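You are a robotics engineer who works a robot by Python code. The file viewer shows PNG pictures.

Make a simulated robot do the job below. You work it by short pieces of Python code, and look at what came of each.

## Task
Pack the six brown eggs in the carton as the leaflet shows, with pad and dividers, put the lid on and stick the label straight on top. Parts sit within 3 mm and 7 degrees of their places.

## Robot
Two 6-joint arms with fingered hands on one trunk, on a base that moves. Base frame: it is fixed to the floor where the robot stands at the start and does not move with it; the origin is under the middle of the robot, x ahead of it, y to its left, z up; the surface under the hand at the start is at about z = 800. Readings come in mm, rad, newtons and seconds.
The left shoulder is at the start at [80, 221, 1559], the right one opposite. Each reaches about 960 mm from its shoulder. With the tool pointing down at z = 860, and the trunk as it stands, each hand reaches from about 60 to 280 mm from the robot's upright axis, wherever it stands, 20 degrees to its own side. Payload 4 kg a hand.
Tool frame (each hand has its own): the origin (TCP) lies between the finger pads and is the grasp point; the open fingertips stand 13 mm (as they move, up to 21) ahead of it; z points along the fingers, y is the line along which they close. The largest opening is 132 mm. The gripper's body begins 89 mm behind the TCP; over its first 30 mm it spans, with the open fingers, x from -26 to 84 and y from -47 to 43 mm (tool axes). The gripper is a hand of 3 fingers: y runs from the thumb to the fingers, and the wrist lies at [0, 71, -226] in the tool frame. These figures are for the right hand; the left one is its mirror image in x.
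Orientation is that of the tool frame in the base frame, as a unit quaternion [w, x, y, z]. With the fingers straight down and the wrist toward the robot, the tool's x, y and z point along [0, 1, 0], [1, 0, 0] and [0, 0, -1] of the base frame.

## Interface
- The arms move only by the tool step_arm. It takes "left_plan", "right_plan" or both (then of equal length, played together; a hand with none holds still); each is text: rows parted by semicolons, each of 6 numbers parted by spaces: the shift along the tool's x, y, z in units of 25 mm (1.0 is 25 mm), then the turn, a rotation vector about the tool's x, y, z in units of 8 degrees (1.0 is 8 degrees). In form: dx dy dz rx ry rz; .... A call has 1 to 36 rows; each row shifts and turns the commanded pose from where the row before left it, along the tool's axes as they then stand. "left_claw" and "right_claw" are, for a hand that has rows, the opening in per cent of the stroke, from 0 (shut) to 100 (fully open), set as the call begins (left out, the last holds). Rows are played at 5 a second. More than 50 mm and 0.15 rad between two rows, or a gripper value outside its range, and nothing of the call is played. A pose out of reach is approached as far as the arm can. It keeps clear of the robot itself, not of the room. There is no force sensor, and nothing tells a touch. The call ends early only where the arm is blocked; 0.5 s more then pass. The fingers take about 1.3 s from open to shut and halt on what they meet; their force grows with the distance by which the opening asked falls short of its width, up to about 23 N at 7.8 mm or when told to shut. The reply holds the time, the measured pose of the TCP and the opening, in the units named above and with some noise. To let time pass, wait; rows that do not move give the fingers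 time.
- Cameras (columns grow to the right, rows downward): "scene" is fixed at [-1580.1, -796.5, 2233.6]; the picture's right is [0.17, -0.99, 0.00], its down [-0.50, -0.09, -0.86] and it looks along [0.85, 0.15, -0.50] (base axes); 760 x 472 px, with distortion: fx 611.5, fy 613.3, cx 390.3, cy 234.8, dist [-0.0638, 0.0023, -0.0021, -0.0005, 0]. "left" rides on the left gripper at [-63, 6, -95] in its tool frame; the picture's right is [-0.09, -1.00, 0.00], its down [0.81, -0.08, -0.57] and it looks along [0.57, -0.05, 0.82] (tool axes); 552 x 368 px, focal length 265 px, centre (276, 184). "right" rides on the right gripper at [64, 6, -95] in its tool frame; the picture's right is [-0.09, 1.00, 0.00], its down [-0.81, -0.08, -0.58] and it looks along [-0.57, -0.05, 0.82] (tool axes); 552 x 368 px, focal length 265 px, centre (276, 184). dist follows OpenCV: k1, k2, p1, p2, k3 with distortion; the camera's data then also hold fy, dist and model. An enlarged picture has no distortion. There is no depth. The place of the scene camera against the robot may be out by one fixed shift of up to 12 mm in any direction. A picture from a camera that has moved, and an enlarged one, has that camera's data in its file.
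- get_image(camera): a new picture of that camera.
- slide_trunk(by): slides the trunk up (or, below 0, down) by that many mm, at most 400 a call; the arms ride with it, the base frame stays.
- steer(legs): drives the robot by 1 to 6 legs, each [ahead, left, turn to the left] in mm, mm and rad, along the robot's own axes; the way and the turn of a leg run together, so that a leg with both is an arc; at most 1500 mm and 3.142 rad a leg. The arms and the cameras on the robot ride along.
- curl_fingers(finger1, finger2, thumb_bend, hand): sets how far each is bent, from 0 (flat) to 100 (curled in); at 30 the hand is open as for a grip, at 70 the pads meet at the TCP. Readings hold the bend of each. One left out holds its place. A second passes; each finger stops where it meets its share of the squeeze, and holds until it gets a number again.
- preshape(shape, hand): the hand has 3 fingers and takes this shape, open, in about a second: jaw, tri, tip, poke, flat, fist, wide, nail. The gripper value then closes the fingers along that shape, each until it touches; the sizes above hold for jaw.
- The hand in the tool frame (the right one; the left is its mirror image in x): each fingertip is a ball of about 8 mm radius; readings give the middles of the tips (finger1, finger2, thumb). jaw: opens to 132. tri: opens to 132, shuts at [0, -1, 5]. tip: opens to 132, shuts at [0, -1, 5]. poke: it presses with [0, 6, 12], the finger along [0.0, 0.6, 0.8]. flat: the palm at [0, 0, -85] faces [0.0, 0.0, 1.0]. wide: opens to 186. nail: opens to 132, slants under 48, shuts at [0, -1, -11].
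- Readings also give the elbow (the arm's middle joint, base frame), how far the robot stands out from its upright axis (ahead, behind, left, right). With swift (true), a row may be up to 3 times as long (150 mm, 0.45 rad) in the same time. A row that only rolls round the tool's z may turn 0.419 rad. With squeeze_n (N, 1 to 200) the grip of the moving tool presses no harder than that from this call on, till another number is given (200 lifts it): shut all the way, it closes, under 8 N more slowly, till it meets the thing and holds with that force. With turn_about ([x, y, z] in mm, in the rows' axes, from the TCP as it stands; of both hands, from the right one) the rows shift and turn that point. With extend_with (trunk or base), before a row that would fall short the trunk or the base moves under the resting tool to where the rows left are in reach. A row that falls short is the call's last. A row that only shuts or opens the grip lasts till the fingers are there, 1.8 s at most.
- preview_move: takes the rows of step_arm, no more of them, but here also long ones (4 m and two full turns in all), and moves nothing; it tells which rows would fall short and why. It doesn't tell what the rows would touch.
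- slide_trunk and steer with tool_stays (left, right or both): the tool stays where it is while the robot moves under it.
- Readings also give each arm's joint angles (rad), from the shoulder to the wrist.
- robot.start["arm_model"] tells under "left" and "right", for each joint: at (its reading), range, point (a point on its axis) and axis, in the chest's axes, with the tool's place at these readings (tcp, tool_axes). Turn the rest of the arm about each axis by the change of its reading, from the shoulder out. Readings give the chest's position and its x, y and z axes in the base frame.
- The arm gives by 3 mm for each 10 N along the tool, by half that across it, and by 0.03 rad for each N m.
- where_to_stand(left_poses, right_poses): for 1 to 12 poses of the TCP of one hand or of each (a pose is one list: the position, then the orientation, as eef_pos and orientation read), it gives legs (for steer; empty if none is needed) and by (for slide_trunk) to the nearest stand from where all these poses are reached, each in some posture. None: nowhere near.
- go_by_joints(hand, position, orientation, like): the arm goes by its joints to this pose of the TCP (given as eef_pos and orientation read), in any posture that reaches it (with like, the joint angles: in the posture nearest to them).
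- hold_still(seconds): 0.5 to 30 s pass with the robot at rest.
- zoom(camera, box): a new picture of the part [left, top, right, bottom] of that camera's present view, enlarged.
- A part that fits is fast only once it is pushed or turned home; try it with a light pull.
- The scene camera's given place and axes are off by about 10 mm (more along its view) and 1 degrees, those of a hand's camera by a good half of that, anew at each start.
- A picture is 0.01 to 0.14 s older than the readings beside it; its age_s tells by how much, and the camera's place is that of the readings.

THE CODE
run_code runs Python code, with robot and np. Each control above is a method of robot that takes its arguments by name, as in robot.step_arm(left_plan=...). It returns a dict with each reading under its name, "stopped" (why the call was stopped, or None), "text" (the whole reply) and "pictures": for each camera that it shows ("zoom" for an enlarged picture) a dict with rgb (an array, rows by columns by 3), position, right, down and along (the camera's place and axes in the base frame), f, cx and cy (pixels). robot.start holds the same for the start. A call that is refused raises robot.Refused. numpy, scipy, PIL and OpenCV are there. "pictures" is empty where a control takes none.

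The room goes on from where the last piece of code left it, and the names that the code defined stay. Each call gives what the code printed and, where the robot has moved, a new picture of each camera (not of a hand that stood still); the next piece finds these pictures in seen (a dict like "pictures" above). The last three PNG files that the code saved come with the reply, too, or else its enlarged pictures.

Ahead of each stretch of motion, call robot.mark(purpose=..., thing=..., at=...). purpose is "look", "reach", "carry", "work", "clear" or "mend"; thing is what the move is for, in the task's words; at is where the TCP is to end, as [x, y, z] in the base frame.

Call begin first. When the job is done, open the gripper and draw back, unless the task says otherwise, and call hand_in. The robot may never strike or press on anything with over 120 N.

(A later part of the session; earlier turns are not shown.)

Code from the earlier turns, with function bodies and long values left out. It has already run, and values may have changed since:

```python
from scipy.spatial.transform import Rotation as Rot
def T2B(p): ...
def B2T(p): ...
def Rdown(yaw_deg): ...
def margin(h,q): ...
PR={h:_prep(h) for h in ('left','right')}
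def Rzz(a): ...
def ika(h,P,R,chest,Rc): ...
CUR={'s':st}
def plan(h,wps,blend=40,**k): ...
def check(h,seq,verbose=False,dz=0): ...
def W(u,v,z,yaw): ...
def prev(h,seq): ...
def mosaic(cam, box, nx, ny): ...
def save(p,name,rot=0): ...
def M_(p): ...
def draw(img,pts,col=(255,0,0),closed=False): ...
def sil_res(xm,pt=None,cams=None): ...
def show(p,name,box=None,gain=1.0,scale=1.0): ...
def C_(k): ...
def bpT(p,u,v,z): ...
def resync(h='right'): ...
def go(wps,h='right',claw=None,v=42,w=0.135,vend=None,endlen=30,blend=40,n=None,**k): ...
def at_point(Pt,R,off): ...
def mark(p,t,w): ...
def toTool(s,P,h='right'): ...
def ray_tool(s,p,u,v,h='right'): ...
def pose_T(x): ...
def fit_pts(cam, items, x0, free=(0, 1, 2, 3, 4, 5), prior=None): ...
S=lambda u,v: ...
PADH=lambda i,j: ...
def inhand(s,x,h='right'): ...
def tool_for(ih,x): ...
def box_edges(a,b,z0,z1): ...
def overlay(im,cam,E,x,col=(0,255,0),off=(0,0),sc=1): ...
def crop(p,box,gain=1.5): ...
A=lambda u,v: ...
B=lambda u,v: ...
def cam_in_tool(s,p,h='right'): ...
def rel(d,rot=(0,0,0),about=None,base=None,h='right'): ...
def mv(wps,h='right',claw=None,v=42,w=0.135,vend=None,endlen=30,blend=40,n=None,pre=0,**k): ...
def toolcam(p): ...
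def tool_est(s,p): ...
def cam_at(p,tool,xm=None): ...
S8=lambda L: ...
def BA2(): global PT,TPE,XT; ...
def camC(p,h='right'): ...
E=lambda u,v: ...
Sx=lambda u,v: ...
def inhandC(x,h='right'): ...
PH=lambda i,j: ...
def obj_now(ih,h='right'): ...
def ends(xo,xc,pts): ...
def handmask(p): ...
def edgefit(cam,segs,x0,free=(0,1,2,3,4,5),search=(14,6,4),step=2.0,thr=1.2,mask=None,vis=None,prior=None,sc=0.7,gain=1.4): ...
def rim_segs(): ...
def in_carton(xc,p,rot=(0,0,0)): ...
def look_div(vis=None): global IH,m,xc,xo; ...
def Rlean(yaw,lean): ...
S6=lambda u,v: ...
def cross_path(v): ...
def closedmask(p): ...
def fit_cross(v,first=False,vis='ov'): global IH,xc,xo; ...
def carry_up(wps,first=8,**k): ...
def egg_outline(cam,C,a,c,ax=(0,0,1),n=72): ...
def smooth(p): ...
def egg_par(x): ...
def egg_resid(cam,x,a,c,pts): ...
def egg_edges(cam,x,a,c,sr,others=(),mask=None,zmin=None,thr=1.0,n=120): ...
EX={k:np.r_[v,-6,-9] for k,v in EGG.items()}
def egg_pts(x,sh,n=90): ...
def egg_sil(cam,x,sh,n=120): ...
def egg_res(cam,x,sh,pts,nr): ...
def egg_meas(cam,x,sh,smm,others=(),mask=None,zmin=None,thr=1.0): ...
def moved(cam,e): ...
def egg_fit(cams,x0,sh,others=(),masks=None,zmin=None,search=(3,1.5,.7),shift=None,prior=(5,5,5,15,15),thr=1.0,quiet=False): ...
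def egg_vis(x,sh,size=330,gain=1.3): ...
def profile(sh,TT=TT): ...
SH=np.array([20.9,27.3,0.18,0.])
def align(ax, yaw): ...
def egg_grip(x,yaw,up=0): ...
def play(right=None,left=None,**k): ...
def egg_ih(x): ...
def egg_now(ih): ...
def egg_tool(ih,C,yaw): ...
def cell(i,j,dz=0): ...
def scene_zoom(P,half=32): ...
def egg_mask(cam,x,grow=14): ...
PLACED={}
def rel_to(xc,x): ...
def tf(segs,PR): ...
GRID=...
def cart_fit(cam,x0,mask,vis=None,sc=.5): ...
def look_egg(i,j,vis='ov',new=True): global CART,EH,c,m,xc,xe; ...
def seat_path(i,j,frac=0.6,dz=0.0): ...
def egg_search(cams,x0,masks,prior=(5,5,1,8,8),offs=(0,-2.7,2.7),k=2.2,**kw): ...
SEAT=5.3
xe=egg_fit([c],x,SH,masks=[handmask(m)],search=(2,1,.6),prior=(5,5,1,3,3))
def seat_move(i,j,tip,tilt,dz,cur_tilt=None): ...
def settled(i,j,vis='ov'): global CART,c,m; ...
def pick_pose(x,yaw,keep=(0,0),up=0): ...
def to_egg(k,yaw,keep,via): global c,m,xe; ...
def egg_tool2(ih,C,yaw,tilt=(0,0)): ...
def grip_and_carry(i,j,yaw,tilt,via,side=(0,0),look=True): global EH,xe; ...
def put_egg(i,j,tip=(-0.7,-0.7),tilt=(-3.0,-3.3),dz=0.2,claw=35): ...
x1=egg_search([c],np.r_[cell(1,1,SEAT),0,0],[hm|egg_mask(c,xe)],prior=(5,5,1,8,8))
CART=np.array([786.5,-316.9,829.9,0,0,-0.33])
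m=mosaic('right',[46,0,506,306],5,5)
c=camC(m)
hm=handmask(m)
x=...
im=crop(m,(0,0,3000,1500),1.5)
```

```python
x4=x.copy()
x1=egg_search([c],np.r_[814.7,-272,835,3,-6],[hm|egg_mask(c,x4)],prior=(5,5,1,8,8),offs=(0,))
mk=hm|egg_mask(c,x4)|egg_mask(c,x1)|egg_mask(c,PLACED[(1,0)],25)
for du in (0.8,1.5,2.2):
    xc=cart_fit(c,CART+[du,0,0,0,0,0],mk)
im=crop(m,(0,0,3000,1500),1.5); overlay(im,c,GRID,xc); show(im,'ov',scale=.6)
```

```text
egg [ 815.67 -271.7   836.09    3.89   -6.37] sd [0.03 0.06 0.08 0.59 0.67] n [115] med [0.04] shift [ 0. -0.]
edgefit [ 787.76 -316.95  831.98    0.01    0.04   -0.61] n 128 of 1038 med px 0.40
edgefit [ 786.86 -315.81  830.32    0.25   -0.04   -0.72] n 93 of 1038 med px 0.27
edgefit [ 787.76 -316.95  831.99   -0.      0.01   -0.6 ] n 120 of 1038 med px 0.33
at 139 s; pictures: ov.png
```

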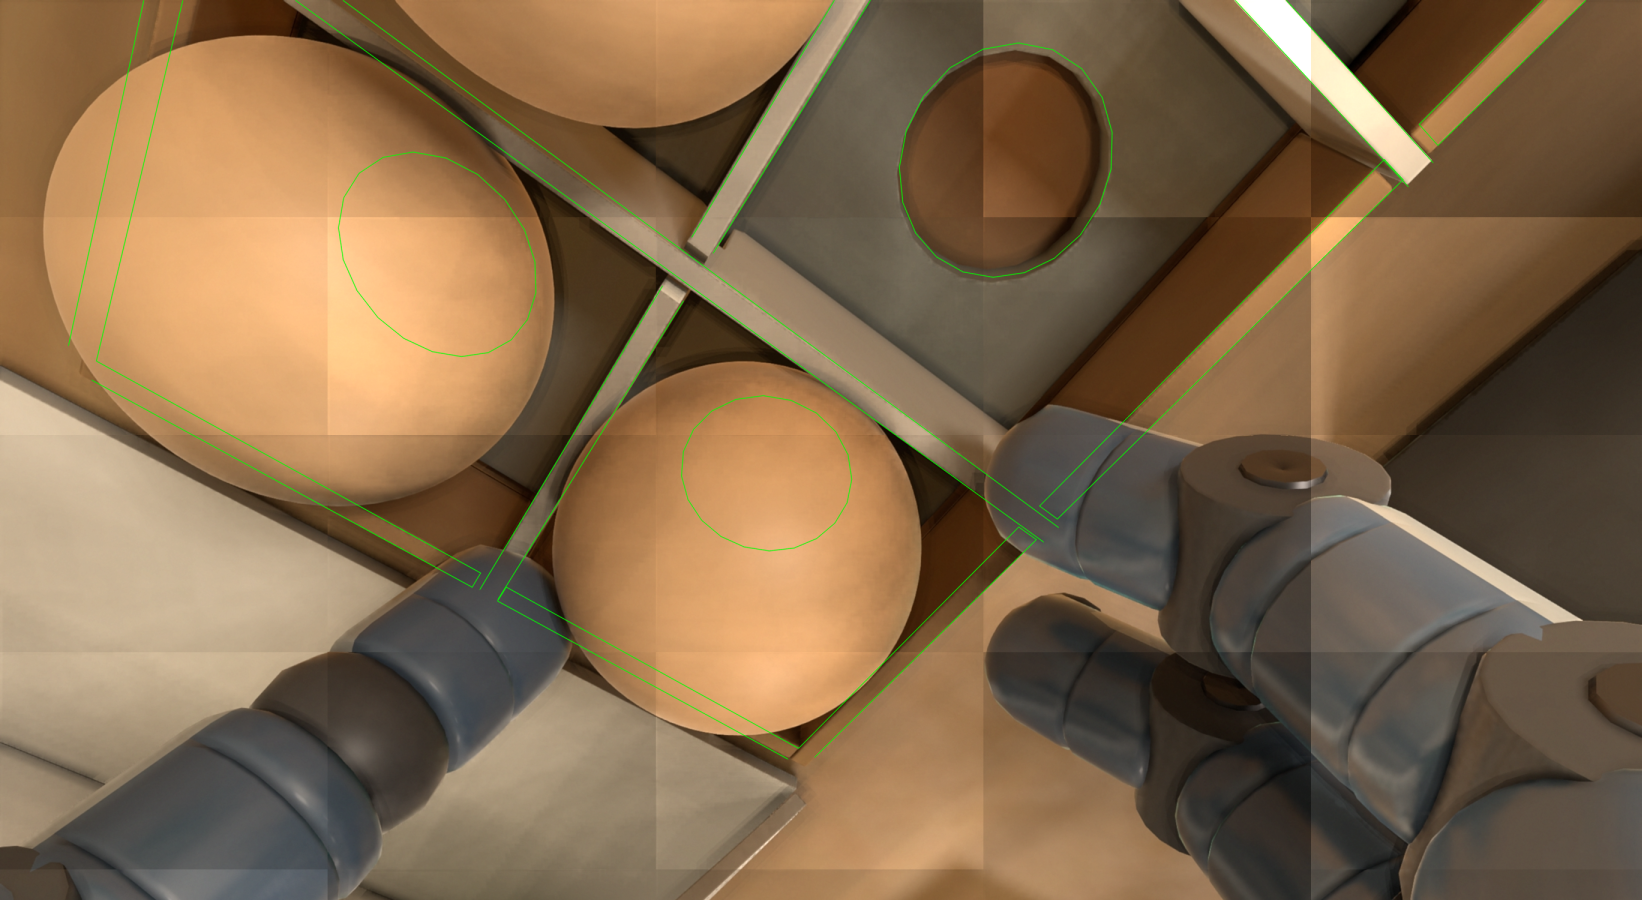

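```python
PLACED[(-1,1)]=x4; PLACED[(1,1)]=x1
CART=np.array([787.2,-316.9,830.8,0,0,-0.5])
EX['fl'][:3]+=[1.2,-0.3,-0.3]
xe0=np.r_[EX['fl'][:3]+[2.0,-0.6,0.3],-5.4,-5.0]
via=[rel([-2,-3,52]),W(685,-258,915,-138)]
for yaw in (-135,-125):
    s=plan('right',via+[pick_pose(xe0,yaw,(-3.3,-3.3),50),pick_pose(xe0,yaw,(-3.3,-3.3))],blend=22,vend=10,endlen=12,v=42,w=.135); check('right',s)
for P,R in s: print(B2T(P))
```

```text
right 13 rows; min margin 0.38 max step 0.17 end q [-0.34 -0.13  0.    1.77  0.36 -0.98  2.6 ]
right 13 rows; min margin 0.57 max step 0.17 end q [-0.3  -0.11  0.    1.75  0.48 -1.06  2.37]
[ 759.7  -272.42  863.48]
[ 752.83 -272.88  894.94]
[ 715.51 -264.85  908.36]
[ 682.2  -244.53  913.75]
[ 670.64 -205.13  910.95]
[ 659.87 -165.47  907.91]
[ 649.09 -125.82  904.87]
[638.32 -86.16 901.83]
[628.42 -49.14 895.51]
[627.03 -40.56 873.77]
[627.53 -40.15 860.2 ]
[627.82 -39.92 852.36]
[627.96 -39.8  848.44]
at 139 s; pictures: none, as the robot has not moved
```

```python
to_egg('fl',-130,(-3.3,-3.3),via)
```

```text
right 13 rows; min margin 0.48 max step 0.17 end q [-0.32 -0.12  0.    1.76  0.42 -1.02  2.48]
right T [626.85 -38.36 849.  ] err [-1.16  1.48  0.56] rot err deg [-0.01 -0.1  -0.19] w 54.5 q [-0.333, -0.133, 0.0, 1.777, 0.41, -1.009, 2.499]
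t 142.2 stopped None chest z 1461.3
egg [628.06 -40.77 838.47  -5.28  -3.03] sd [0.04 0.05 0.09 0.45 0.63] n [105] med [0.04] shift [ 0. -0.]
in hand [ 0.55  0.49 -0.66]
at 142 s; pictures: scene, right, ov.png
```

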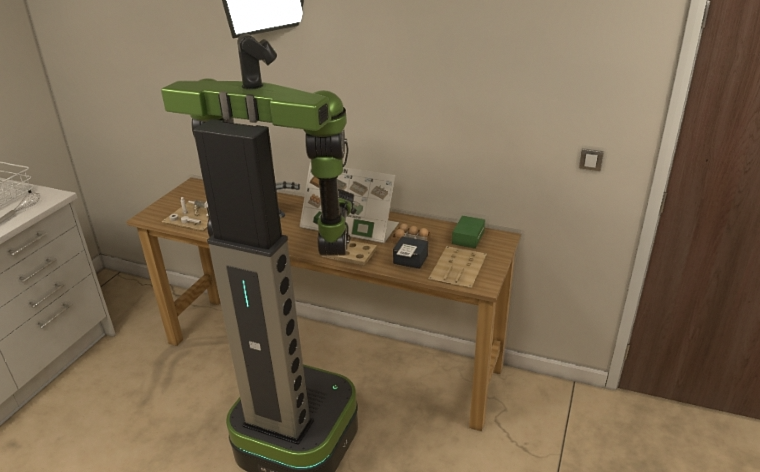

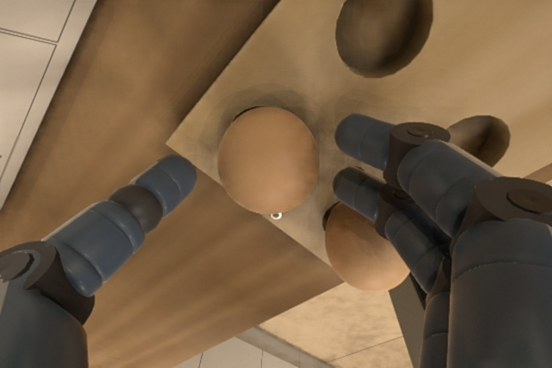

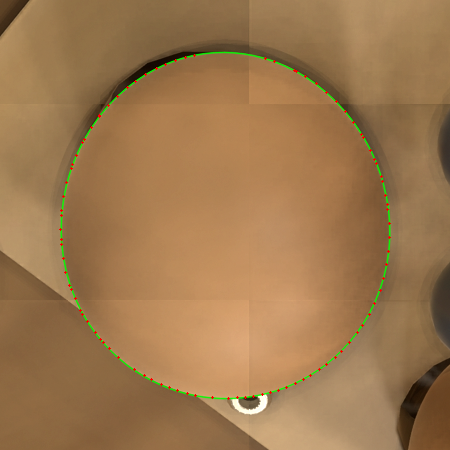

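```python
grip_and_carry(-1,0,-135,(-3.3,-3.3),[60,[685,-258,914]],side=(-6,-2))
```

```text
32.8 [[12.1, 24.2, 4.4], [-10.9, 26.4, 5.6], [0.3, -24.8, 3.9]]
right 17 rows; min margin 0.47 max step 0.13 end q [ 0.35  0.29  0.    1.3   0.68 -1.33  1.93]
right T [ 761.16 -318.94  861.  ] err [-1.21 -1.21  0.29] rot err deg [0.14 0.02 0.07] w 32.6 q [0.361, 0.276, 0.0, 1.332, 0.684, -1.342, 1.937]
t 148.5 stopped None chest z 1461.0
egg [ 761.73 -317.45  850.16   -1.59   -5.58] sd [0.06 0.08 0.12 0.66 0.59] n [101] med [0.04] shift [ 0. -0.]
edgefit [ 785.78 -316.31  831.58    0.03   -0.04   -0.29] n 100 of 1038 med px 0.42
egg - seat [ 0.15 -1.26 13.28]
at 148 s; pictures: scene, right, ov.png
```

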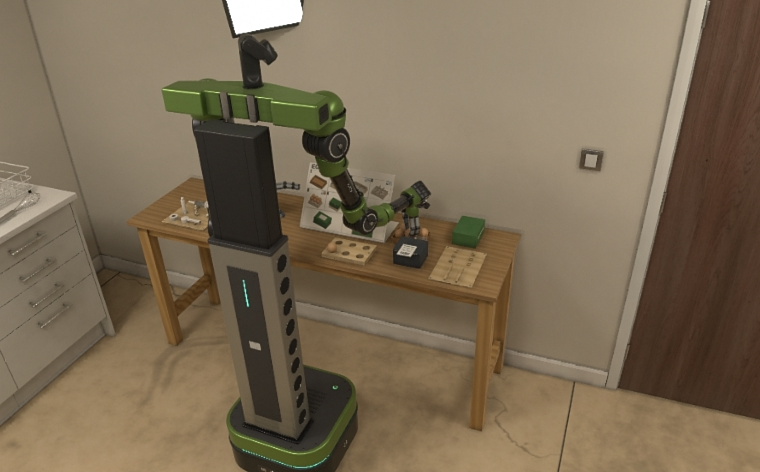

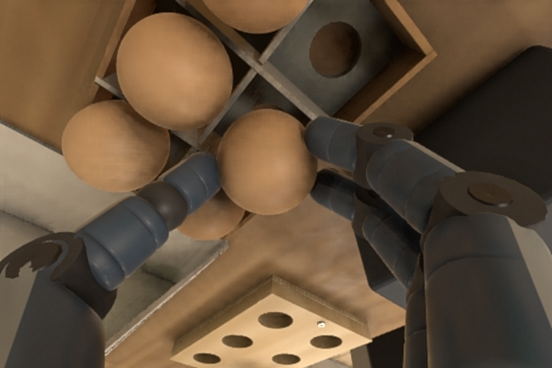

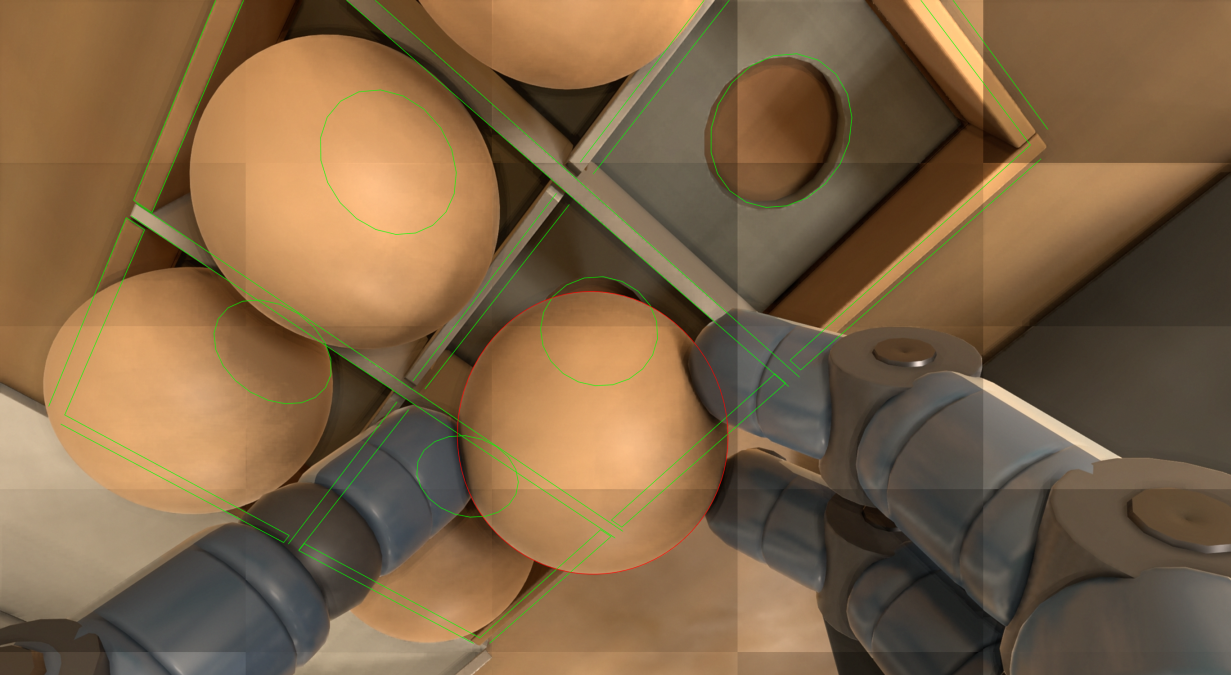

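```python
def cart_fit(cam,x0,mask,vis=None,sc=.5):
    import io,contextlib
    res=[]
    for dz in (0,-1.3,1.3):
     for du in (0,-1.3,1.3,2.6,-2.6):
      for dv in (0,-1.3,1.3):
        with contextlib.redirect_stdout(io.StringIO()) as o: x=edgefit(cam,GRID,np.array(x0)+[du,dv,dz,0,0,0],mask=mask,search=(10,5,3),free=(0,1,2,5),prior=[9,9,1.5,.3,.3,2],step=4)
        n=int(o.getvalue().split(' n ')[1].split()[0]); res.append((n,x))
    res.sort(key=lambda a:-a[0]); print([ (a[0],a[1][[0,1,2,5]].round(1).tolist()) for a in res[:4]])
    return edgefit(cam,GRID,res[0][1],mask=mask,search=(4,3),prior=[9,9,1.5,.1,.1,2],vis=vis,sc=sc)
import time; t0=time.time()
CART=np.array([787.2,-316.9,830.8,0,0,-0.5])
look_egg(-1,0,new=False); print(time.time()-t0)
```

```text
egg [ 761.74 -317.45  850.17   -1.53   -5.59] sd [0.05 0.08 0.12 0.65 0.58] n [97] med [0.03] shift [ 0. -0.]
[(65, [786.2, -315.4, 830.4, -0.4]), (59, [786.9, -316.4, 831.8, -0.4]), (55, [789.7, -316.4, 832.0, -0.4]), (53, [786.1, -316.1, 830.6, -0.3])]
edgefit [ 786.18 -315.39  830.38   -0.13   -0.08   -0.41] n 104 of 1038 med px 0.27
egg - seat [-0.25 -2.23 14.49]
43.72254800796509
at 148 s; pictures: ov.png
```

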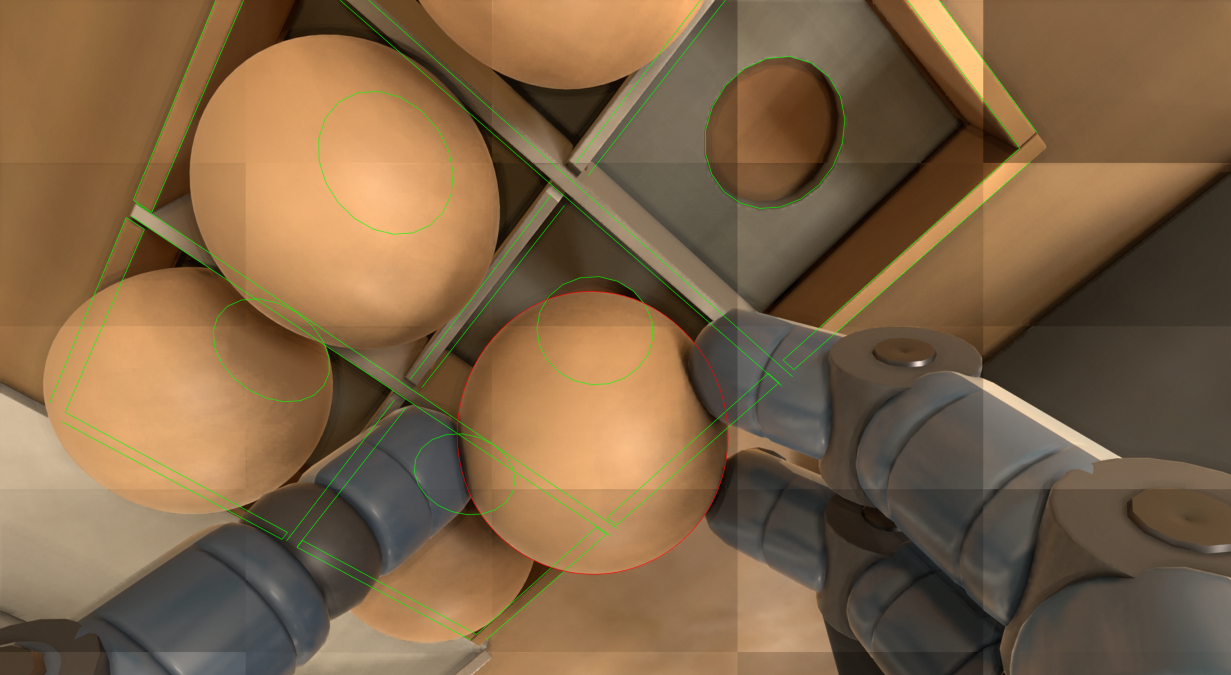

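```python
hm=handmask(m)
x2=egg_search([c],np.r_[cell(1,0,SEAT),0,0],[hm],prior=(5,5,1,8,8)); print('egg2 - seat',x2[:3]-cell(1,0,SEAT),x2[3:])
x1=egg_search([c],np.r_[cell(1,1,SEAT),0,0],[hm|egg_mask(c,x2,8)],prior=(5,5,1,8,8)); print('egg1 - seat',x1[:3]-cell(1,1,SEAT),x1[3:])
a=egg_vis(x1,SH,450); show(a,'e1')
print(len(GRID))
z=robot.zoom(camera='right',box=[300,15,372,80])['pictures']['zoom']; show(crop(z,(0,0,2000,2000),2.5),'hole',scale=1.5)
```

```text
egg [ 808.62 -318.46  835.77   -4.32   -7.15] sd [0.03 0.04 0.1  1.12 1.1 ] n [115] med [0.04] shift [ 0. -0.]
egg2 - seat [-1.76 -2.89  0.09] [-4.32 -7.15]
egg [ 814.61 -270.64  835.35    4.5    -7.09] sd [0.03 0.11 0.1  0.46 0.75] n [94] med [0.04] shift [ 0. -0.]
egg1 - seat [ 3.88 -3.48 -0.33] [ 4.5  -7.09]
162
at 148 s; pictures: e1.png, hole.png
```

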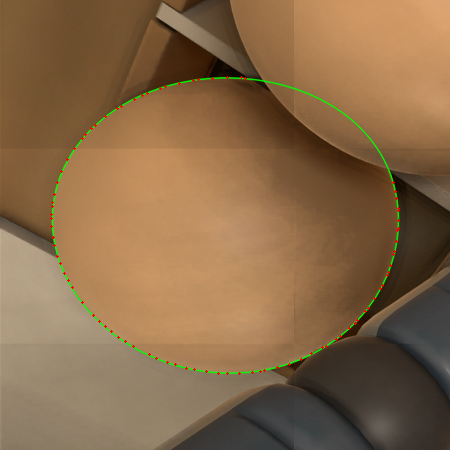

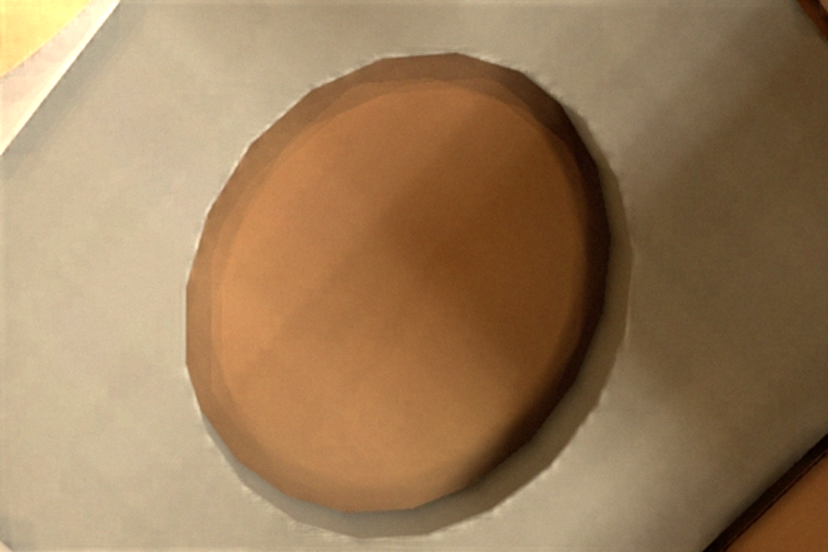

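```python
PLACED[(1,0)]=x2; PLACED[(1,1)]=x1
def settled(i,j,vis='ov'):
    global m,c
    m=mosaic('right',[46,0,506,306],5,5); c=camC(m); mk=handmask(m)
    x=egg_search([c],np.r_[cell(i,j,SEAT),0,0],[mk]); v=egg_vis(x,SH,400); PLACED[(i,j)]=x
    d=x[:3]-cell(i,j,SEAT); print('settled - seat',d,'tilt',x[3:]); show(v,vis)
put_egg(-1,0,tip=(-0.7,-0.4),tilt=(-3.4,-4.4),dz=0.5)
```

```text
[ -2.64  -0.33 -13.97]
right 6 rows; min margin 0.68 max step 0.02 end q [ 0.36  0.26  0.    1.31  0.69 -1.28  1.89]
44.7
egg [ 759.92 -319.08  834.03   -4.36  -10.15] sd [0.04 0.06 0.11 0.8  0.81] n [110] med [0.05] shift [0. 0.]
settled - seat [-2.07 -3.87 -1.65] tilt [ -4.36 -10.15]
at 151 s; pictures: scene, right, ov.png
```

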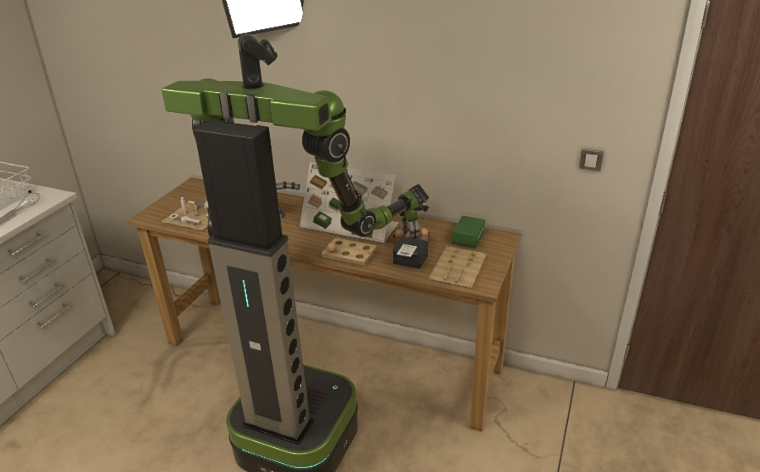

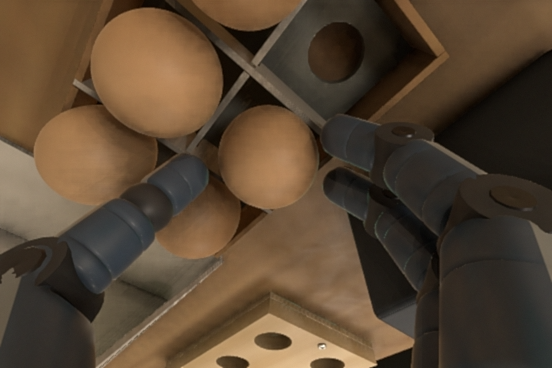

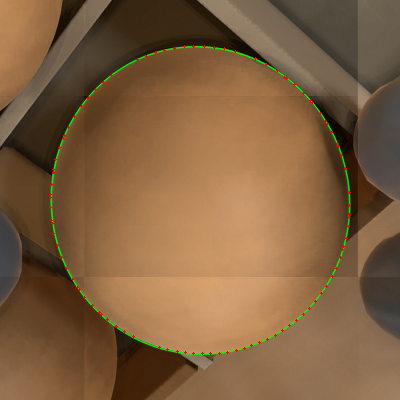

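```python
EX['nl'][:3]+=[1.5,-0.5,0.2]
xe0=np.r_[EX['nl'][:3]+[2.0,-0.6,0.3],-5.4,-5.0]
via=[rel([0,0,54]),W(685,-262,915,-135)]
s=plan('right',via+[pick_pose(xe0,-128,(-3.3,-3.3),50),pick_pose(xe0,-128,(-3.3,-3.3))],blend=22,vend=10,endlen=12,v=42,w=.135); check('right',s); prev('right',s)
for P,R in s[:4]: print(B2T(P))
```

```text
right 15 rows; min margin 0.45 max step 0.15 end q [-0.4  -0.29  0.    1.91  0.4  -0.98  2.52]
every row is in reach
right fingertips at the last pose, as now bent (base frame): [[524.0, -178.0, 843.0], [508.0, -160.0, 842.0], [563.0, -128.0, 847.0]]
[ 759.73 -318.07  862.34]
[ 756.98 -316.    892.96]
[ 729.01 -295.02  906.6 ]
[ 698.26 -271.76  912.41]
at 151 s; pictures: scene
```

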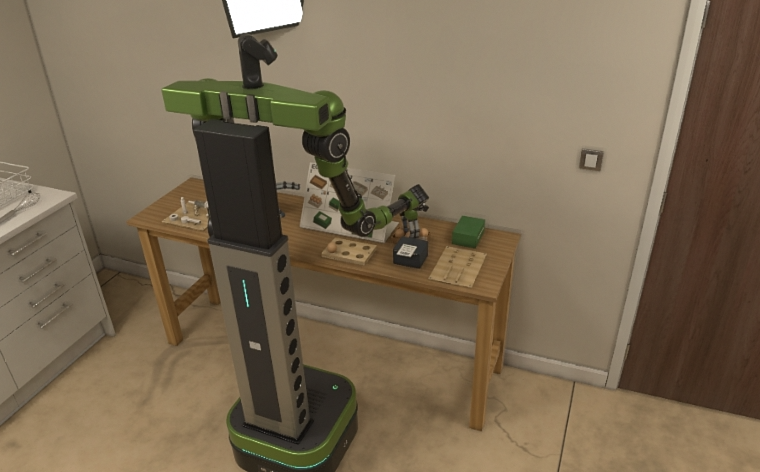

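```python
to_egg('nl',-128,(-3.3,-3.3),via)
```

```text
right 15 rows; min margin 0.45 max step 0.15 end q [-0.4  -0.29  0.    1.91  0.4  -0.98  2.52]
right T [557.92 -39.5  849.8 ] err [-0.18  0.78  1.1 ] rot err deg [ 0.19  0.13 -0.29] w 54.2 q [-0.405, -0.3, 0.0, 1.929, 0.391, -0.979, 2.534]
t 154.6 stopped None chest z 1460.4
egg [557.68 -40.53 837.52  -5.29  -3.18] sd [0.05 0.05 0.09 0.52 0.71] n [102] med [0.05] shift [-0.  0.]
in hand [-0.3   0.31  0.55]
at 155 s; pictures: scene, right, ov.png
```

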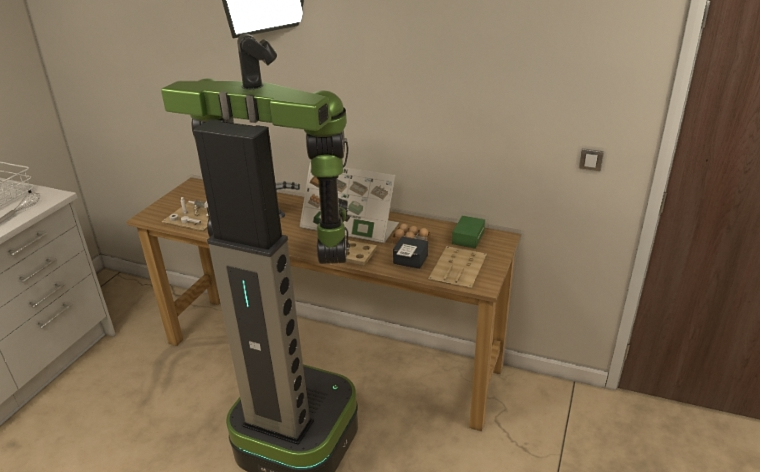

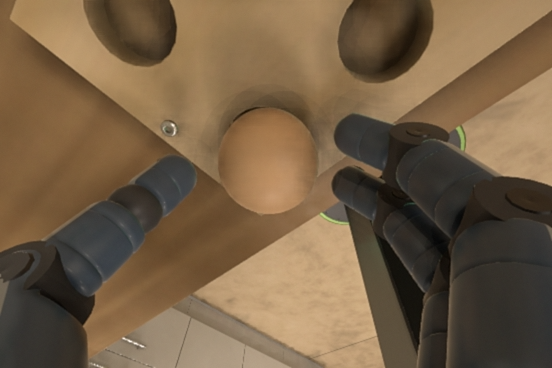

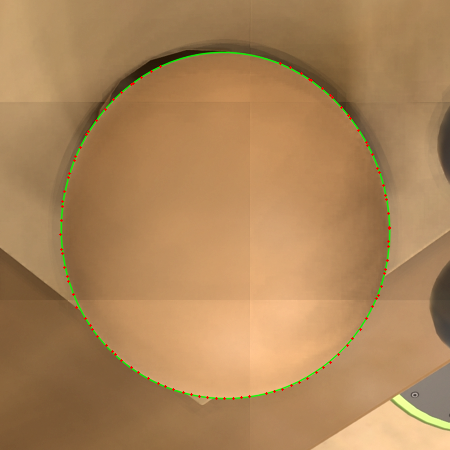

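```python
grip_and_carry(-1,-1,-135,(-3.3,-3.3),[60,[690,-262,920]],side=(-6,0))
```

```text
30.6 [[11.7, 23.6, 6.4], [-12.2, 25.6, 6.1], [0.3, -26.4, 4.9]]
right 19 rows; min margin 0.44 max step 0.12 end q [ 0.44  0.34  0.    1.23  0.7  -1.37  1.85]
right T [ 759.92 -365.92  861.2 ] err [-1.53 -1.25  0.36] rot err deg [ 0.17 -0.05 -0.09] w 31.4 q [0.449, 0.326, 0.0, 1.26, 0.703, -1.381, 1.855]
t 160.4 stopped None chest z 1460.7
egg [ 761.54 -364.33  849.28   -1.37   -2.93] sd [0.06 0.08 0.12 0.62 0.54] n [103] med [0.04] shift [0. 0.]
[(45, [787.7, -314.1, 830.7, -0.3]), (45, [788.8, -314.6, 827.7, -0.4]), (42, [786.6, -314.9, 829.8, -0.2]), (42, [787.5, -315.3, 831.4, -0.4])]
edgefit [ 787.64 -314.    830.88    0.33   -0.05   -0.29] n 88 of 1038 med px 0.13
egg - seat [-1.65 -2.05 13.1 ]
at 160 s; pictures: scene, right, ov.png
```

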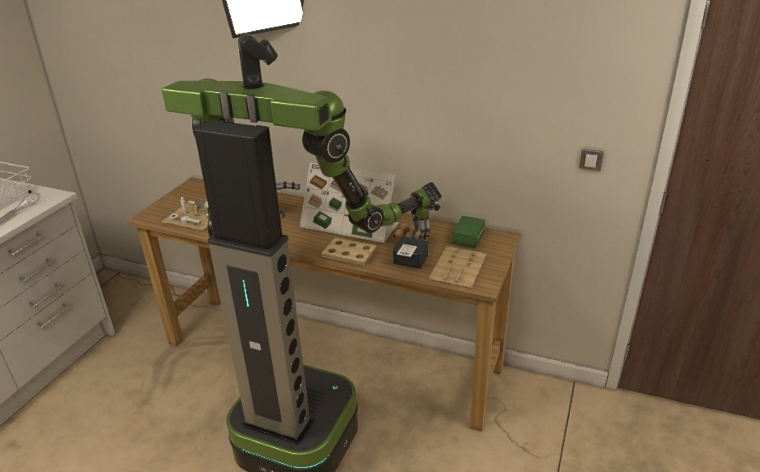

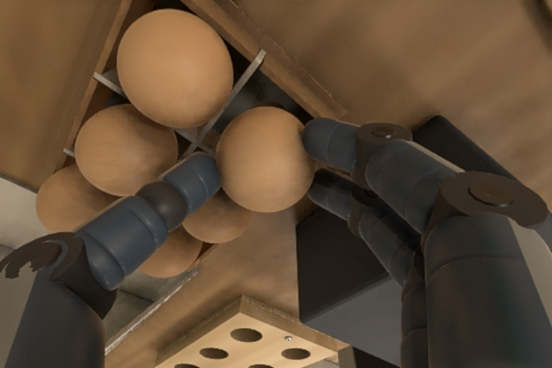

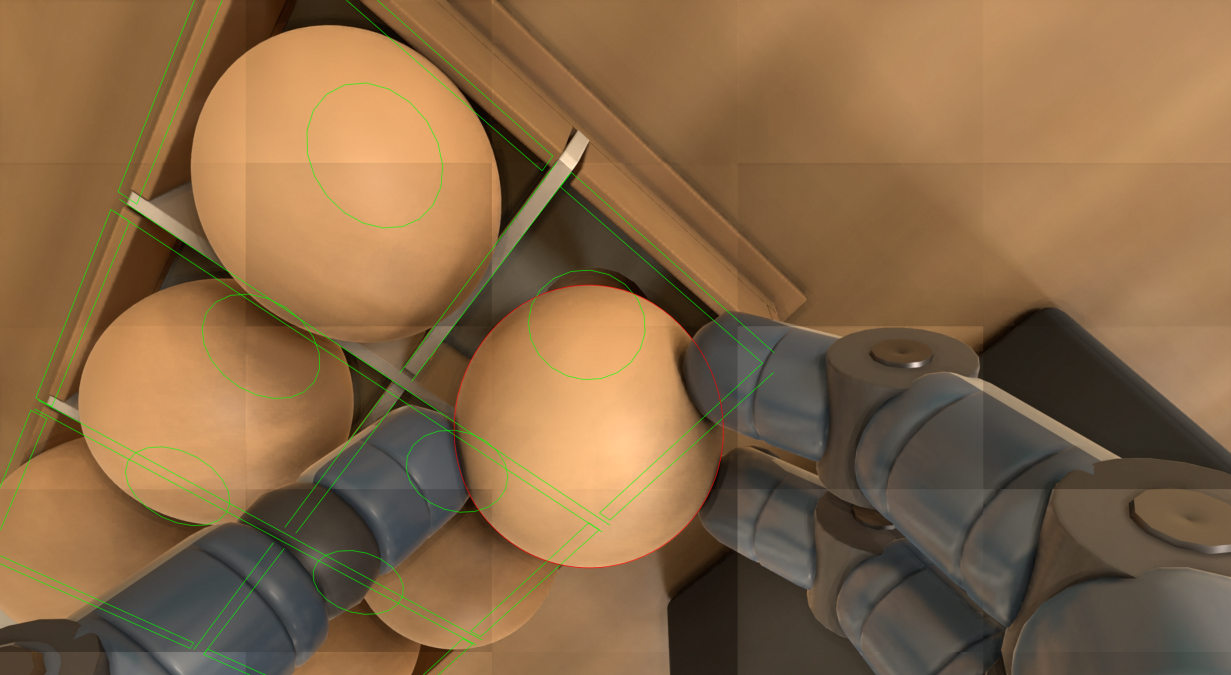

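```python
hm=handmask(m); mk=hm|egg_mask(c,xe)
for y in PLACED.values(): mk|=egg_mask(c,y,15)
xc=edgefit(c,GRID,np.array([786.6,-316.5,830.3,0,0,-0.35]),mask=mk,search=(6,4,3),free=(0,1,2,5),prior=[9,9,.7,.1,.1,.5],step=3)
im=crop(m,(0,0,3000,1500),1.8); overlay(im,c,GRID,xc); show(im[:1100,:1900],'ov',scale=.8)
```

```text
edgefit [ 786.61 -316.08  830.05    0.      0.     -0.23] n 56 of 780 med px 0.36
at 160 s; pictures: ov.png
```

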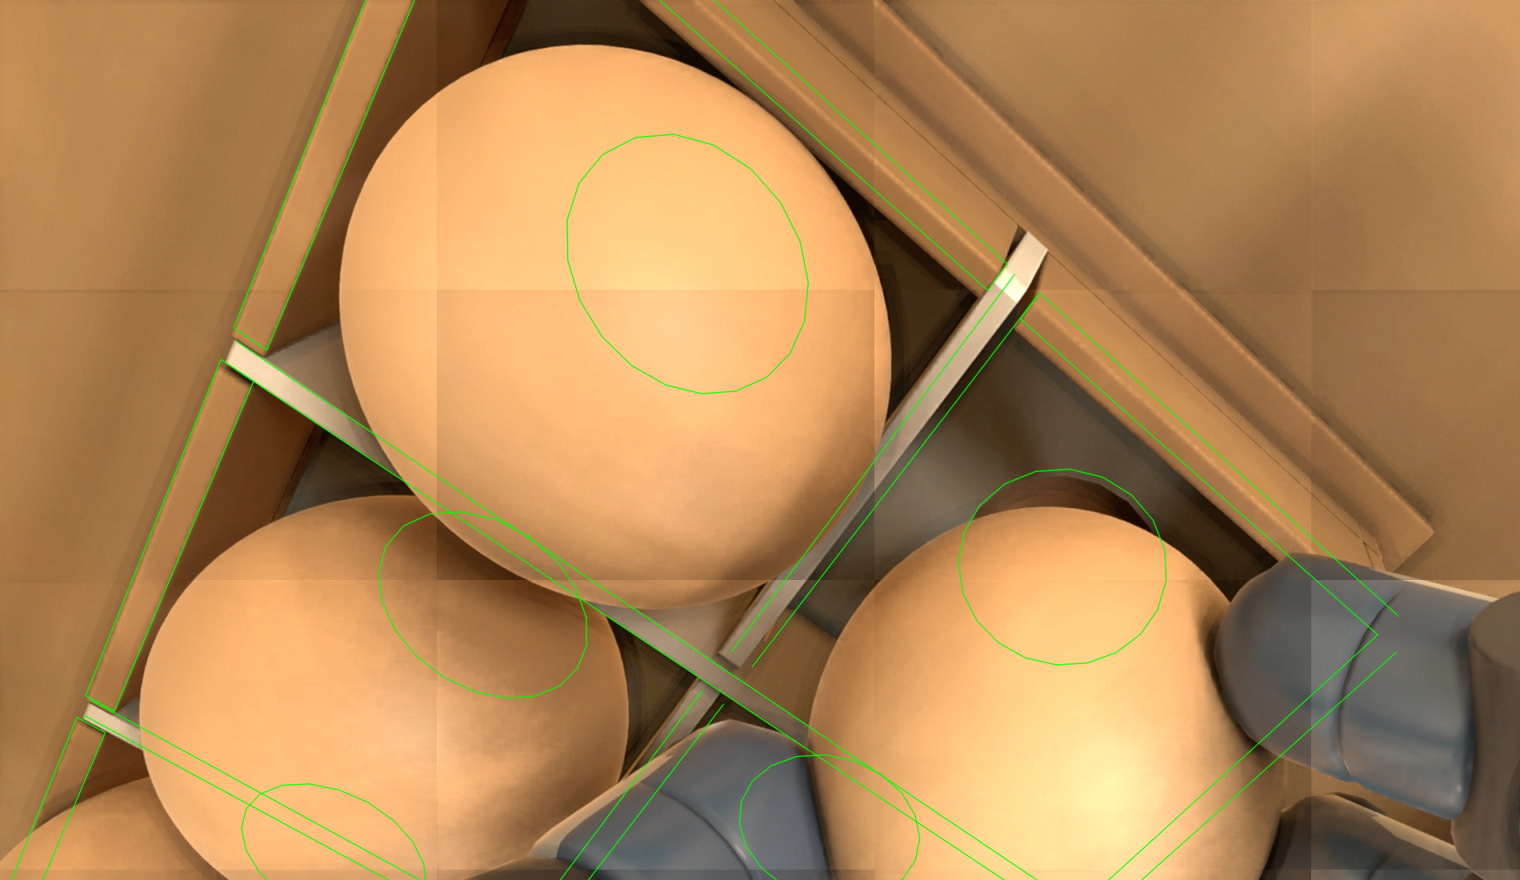

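```python
CART=xc.copy()
put_egg(-1,-1,tip=(-1.0,-1.0),tilt=(-3.2,-2.8),dz=0.2)
```

```text
[ -2.43  -2.55 -13.74]
right 6 rows; min margin 0.64 max step 0.03 end q [ 0.45  0.32  0.    1.22  0.73 -1.33  1.8 ]
47.2
egg [ 758.82 -365.88  834.83   -5.     -2.77] sd [0.04 0.06 0.09 0.5  0.49] n [114] med [0.04] shift [ 0. -0.]
settled - seat [-3.39 -1.5  -0.53] tilt [-5.   -2.77]
at 163 s; pictures: scene, right, ov.png
```

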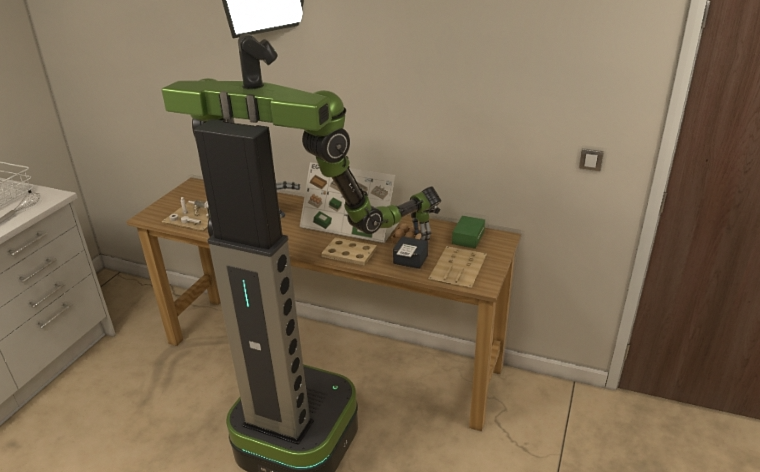

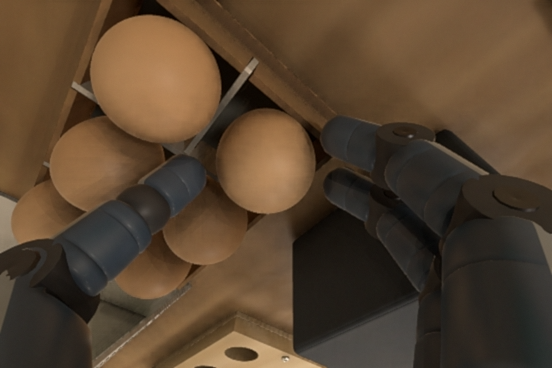

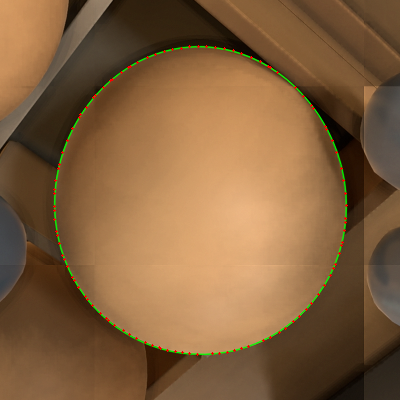

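```python
z=robot.zoom(camera='scene',box=[380,195,506,280])['pictures']['zoom']; show(crop(z,(0,0,2000,2000),1.4),'s1',scale=2)
z=robot.zoom(camera='scene',box=[200,180,560,472])['pictures']['zoom']; show(crop(z,(0,0,2000,2000),1.4),'s2',scale=1.5)
```

```text
at 163 s; pictures: s1.png, s2.png
```

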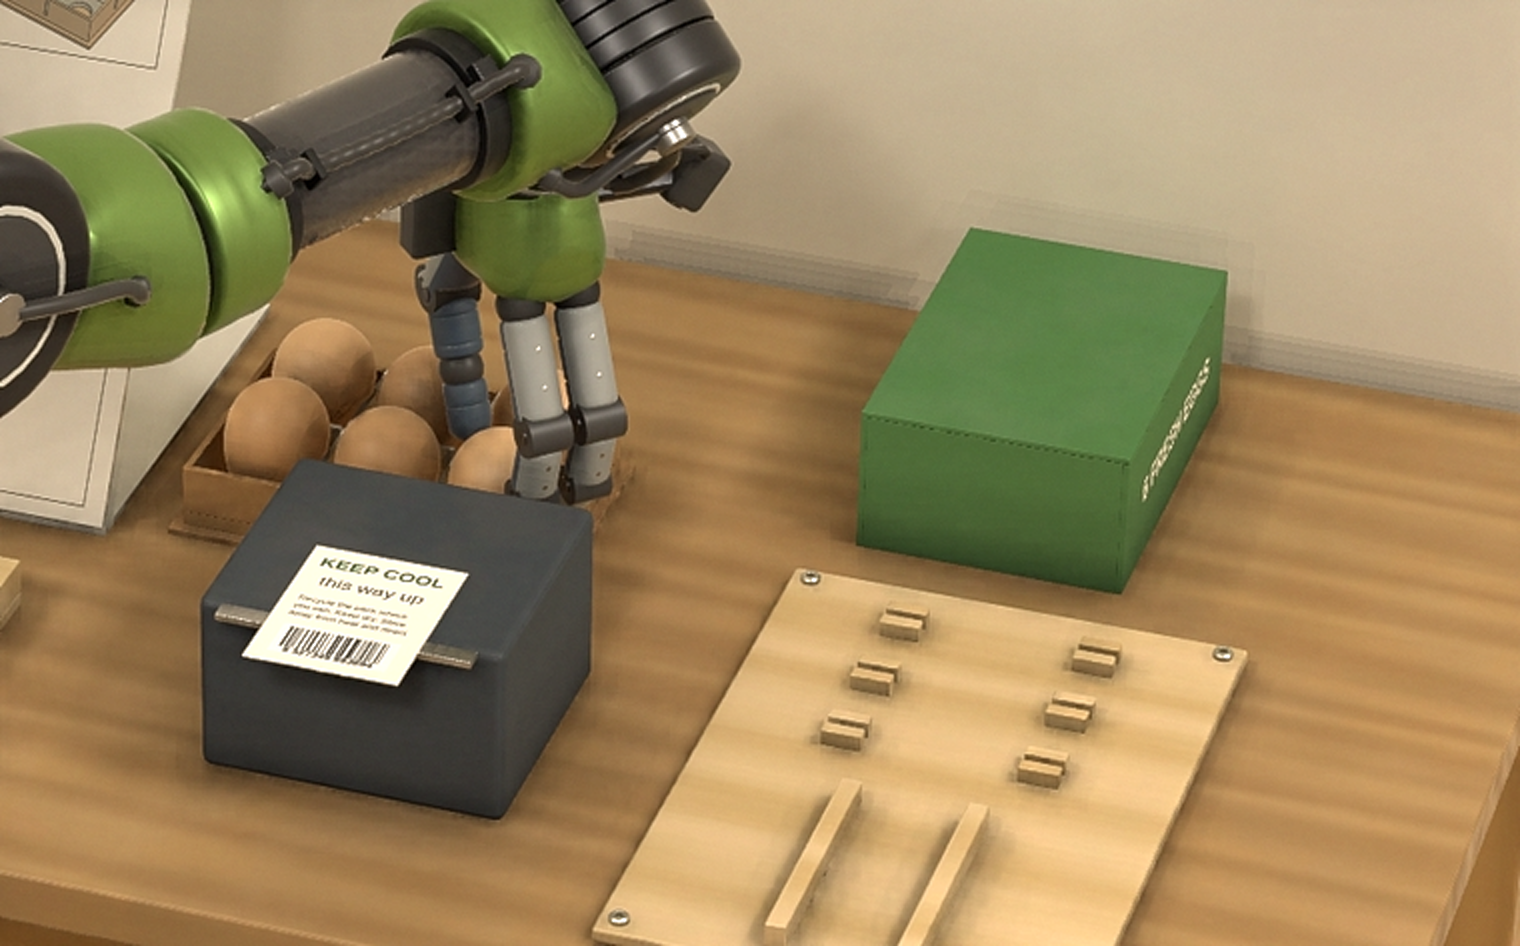

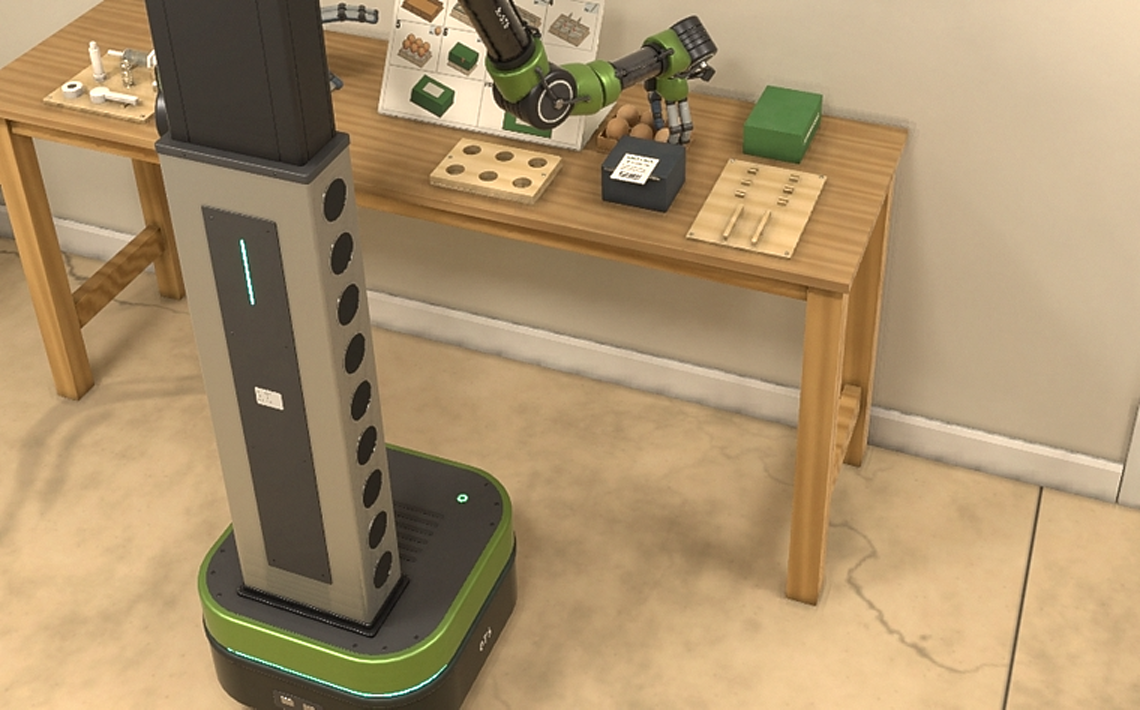

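```python
def Rtilt(yaw,t): return Rdown(yaw)@Rot.from_rotvec([0,np.radians(t),0]).as_matrix()   # t>0: fingers swing towards tool +x
g=PR['right']; u_=g['el']-g['sh'];v_=g['W']-g['el'];LL=np.hypot(u_[0],u_[2])+np.hypot(v_[0],v_[2]); print(LL,g['wt'])
def stance(U,V,z,dh=0):
    Rc=Rzz(-0.194+dh); return T2B([U,V-2.3,z]),Rc
def ev(h,poses,st,q0=None):
    ch,Rc=st; out=[];qp=np.array(CUR['s'][h+'_joint angles']) if q0 is None else q0
    for P,R in poses:
        so=ika(h,P,R,ch,Rc)
        if not so: return None
        q=min(so,key=lambda x:np.abs(x-qp).sum()); qp=q; out.append(q)
    return np.array(out)
for t in (0,10):
  poses=[(T2B([892,-548,920]),Rtilt(-90,t)),(T2B([892,-548,845]),Rtilt(-90,t)),(T2B([840,-430,920]),Rtilt(-135,t)),(T2B([786.6,-316,920]),Rtilt(-180,t)),(T2B([786.6,-316,846]),Rtilt(-180,t))]
  res=[]
  for U in range(180,381,25):
    for V in range(-160,41,25):
      for z in (1461,1420,1380,1340):
        Q=ev('right',poses,stance(U,V,z))
        if Q is None: continue
        mg=min(margin('right',q) for q in Q); 
        res.append((min(mg,.35)-0.0004*np.hypot(U-179,V-12)-(0.05 if z!=1461 else 0),U,V,z,round(mg,2),Q[:,3].min().round(2),Q[:,6].max().round(2),Q[:,5].min().round(2)))
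  res.sort(reverse=True); print('tilt',t)
  for a in res[:8]: print(a[1:])
```

```text
721.0554819421393 [   0.07   70.71 -225.6 ]
tilt 0
(305, -160, 1461, 0.06, np.float64(0.84), np.float64(2.16), np.float64(-1.91))
(280, -160, 1461, 0.05, np.float64(0.63), np.float64(2.16), np.float64(-1.86))
(330, -160, 1461, 0.05, np.float64(0.99), np.float64(2.16), np.float64(-1.96))
(355, -10, 1461, 0.03, np.float64(0.39), np.float64(2.84), np.float64(-1.98))
(355, -35, 1461, 0.01, np.float64(0.63), np.float64(2.93), np.float64(-2.0))
(305, -35, 1420, 0.03, np.float64(0.4), np.float64(2.97), np.float64(-1.98))
(355, -60, 1461, -0.01, np.float64(0.78), np.float64(3.01), np.float64(-2.01))
(355, -160, 1461, 0.01, np.float64(1.11), np.float64(2.15), np.float64(-2.0))
tilt 10
(330, -160, 1461, 0.12, np.float64(1.16), np.float64(2.1), np.float64(-1.88))
(305, -160, 1461, 0.11, np.float64(1.04), np.float64(2.11), np.float64(-1.85))
(280, -160, 1461, 0.09, np.float64(0.91), np.float64(2.12), np.float64(-1.8))
(255, -160, 1461, 0.08, np.float64(0.74), np.float64(2.12), np.float64(-1.75))
(355, 15, 1461, 0.07, np.float64(0.56), np.float64(2.83), np.float64(-1.94))
(230, -160, 1461, 0.07, np.float64(0.47), np.float64(2.11), np.float64(-1.7))
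(330, -10, 1461, 0.06, np.float64(0.54), np.float64(2.95), np.float64(-1.9))
(305, 15, 1420, 0.09, np.float64(0.33), np.float64(2.87), np.float64(-1.92))
at 163 s; pictures: none, as the robot has not moved
```

```python
for t in (0,15):
  poses=[(T2B([892,-548,920]),Rtilt(-90,t)),(T2B([892,-548,845]),Rtilt(-90,t)),(T2B([840,-430,920]),Rtilt(-135,t)),(T2B([786.6,-316,920]),Rtilt(-180,t)),(T2B([786.6,-316,846]),Rtilt(-180,t))]
  for st in [(305,-35,1420),(305,-160,1461),(330,-10,1461)]:
    print(t,st); print(ev('right',poses,stance(*st)))
```

```text
0 (305, -35, 1420)
[[ 0.62  0.75  0.    0.85  0.61 -1.98  1.09]
 [ 0.62  0.87  0.    0.4   0.56 -1.7   0.9 ]
 [ 0.51  0.25  0.    1.66  0.67 -1.66  2.  ]
 [ 0.18 -0.07  0.    2.05  0.12 -1.29  2.97]
 [ 0.18 -0.11  0.    1.87  0.13 -1.08  2.94]]
0 (305, -160, 1461)
[[ 0.44  0.52  0.    1.13  0.67 -1.91  1.28]
 [ 0.44  0.56  0.    0.84  0.63 -1.71  1.13]
 [ 0.24  0.11  0.    1.72  0.59 -1.45  2.16]
 [-0.19 -0.1   0.    1.95 -0.13 -1.17 -2.94]
 [-0.19 -0.11  0.    1.75 -0.15 -0.96 -2.91]]
0 (330, -10, 1461)
None
15 (305, -35, 1420)
[[ 0.68  0.57  0.    1.14  0.73 -1.93  0.99]
 [ 0.68  0.6   0.    0.88  0.69 -1.75  0.83]
 [ 0.47  0.1   0.    1.83  0.58 -1.47  1.88]
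 [ 0.01 -0.09  0.    2.05 -0.21 -1.25  3.03]
 [ 0.01 -0.13  0.    1.86 -0.23 -1.04  3.09]]
15 (305, -160, 1461)
[[ 0.49  0.36  0.    1.36  0.75 -1.81  1.14]
 [ 0.49  0.37  0.    1.12  0.73 -1.64  0.99]
 [ 0.16 -0.02  0.    1.85  0.44 -1.24  2.09]
 [-0.35 -0.06  0.    1.89 -0.45 -1.24 -2.87]
 [-0.35 -0.07  0.    1.68 -0.49 -1.05 -2.76]]
15 (330, -10, 1461)
[[ 0.74  0.57  0.    1.03  0.7  -1.88  0.86]
 [ 0.74  0.64  0.    0.68  0.66 -1.66  0.68]
 [ 0.55  0.06  0.    1.76  0.62 -1.42  1.75]
 [ 0.09 -0.18  0.    2.01 -0.16 -1.11  2.98]
 [ 0.09 -0.19  0.    1.8  -0.18 -0.9   3.02]]
at 163 s; pictures: none, as the robot has not moved
```

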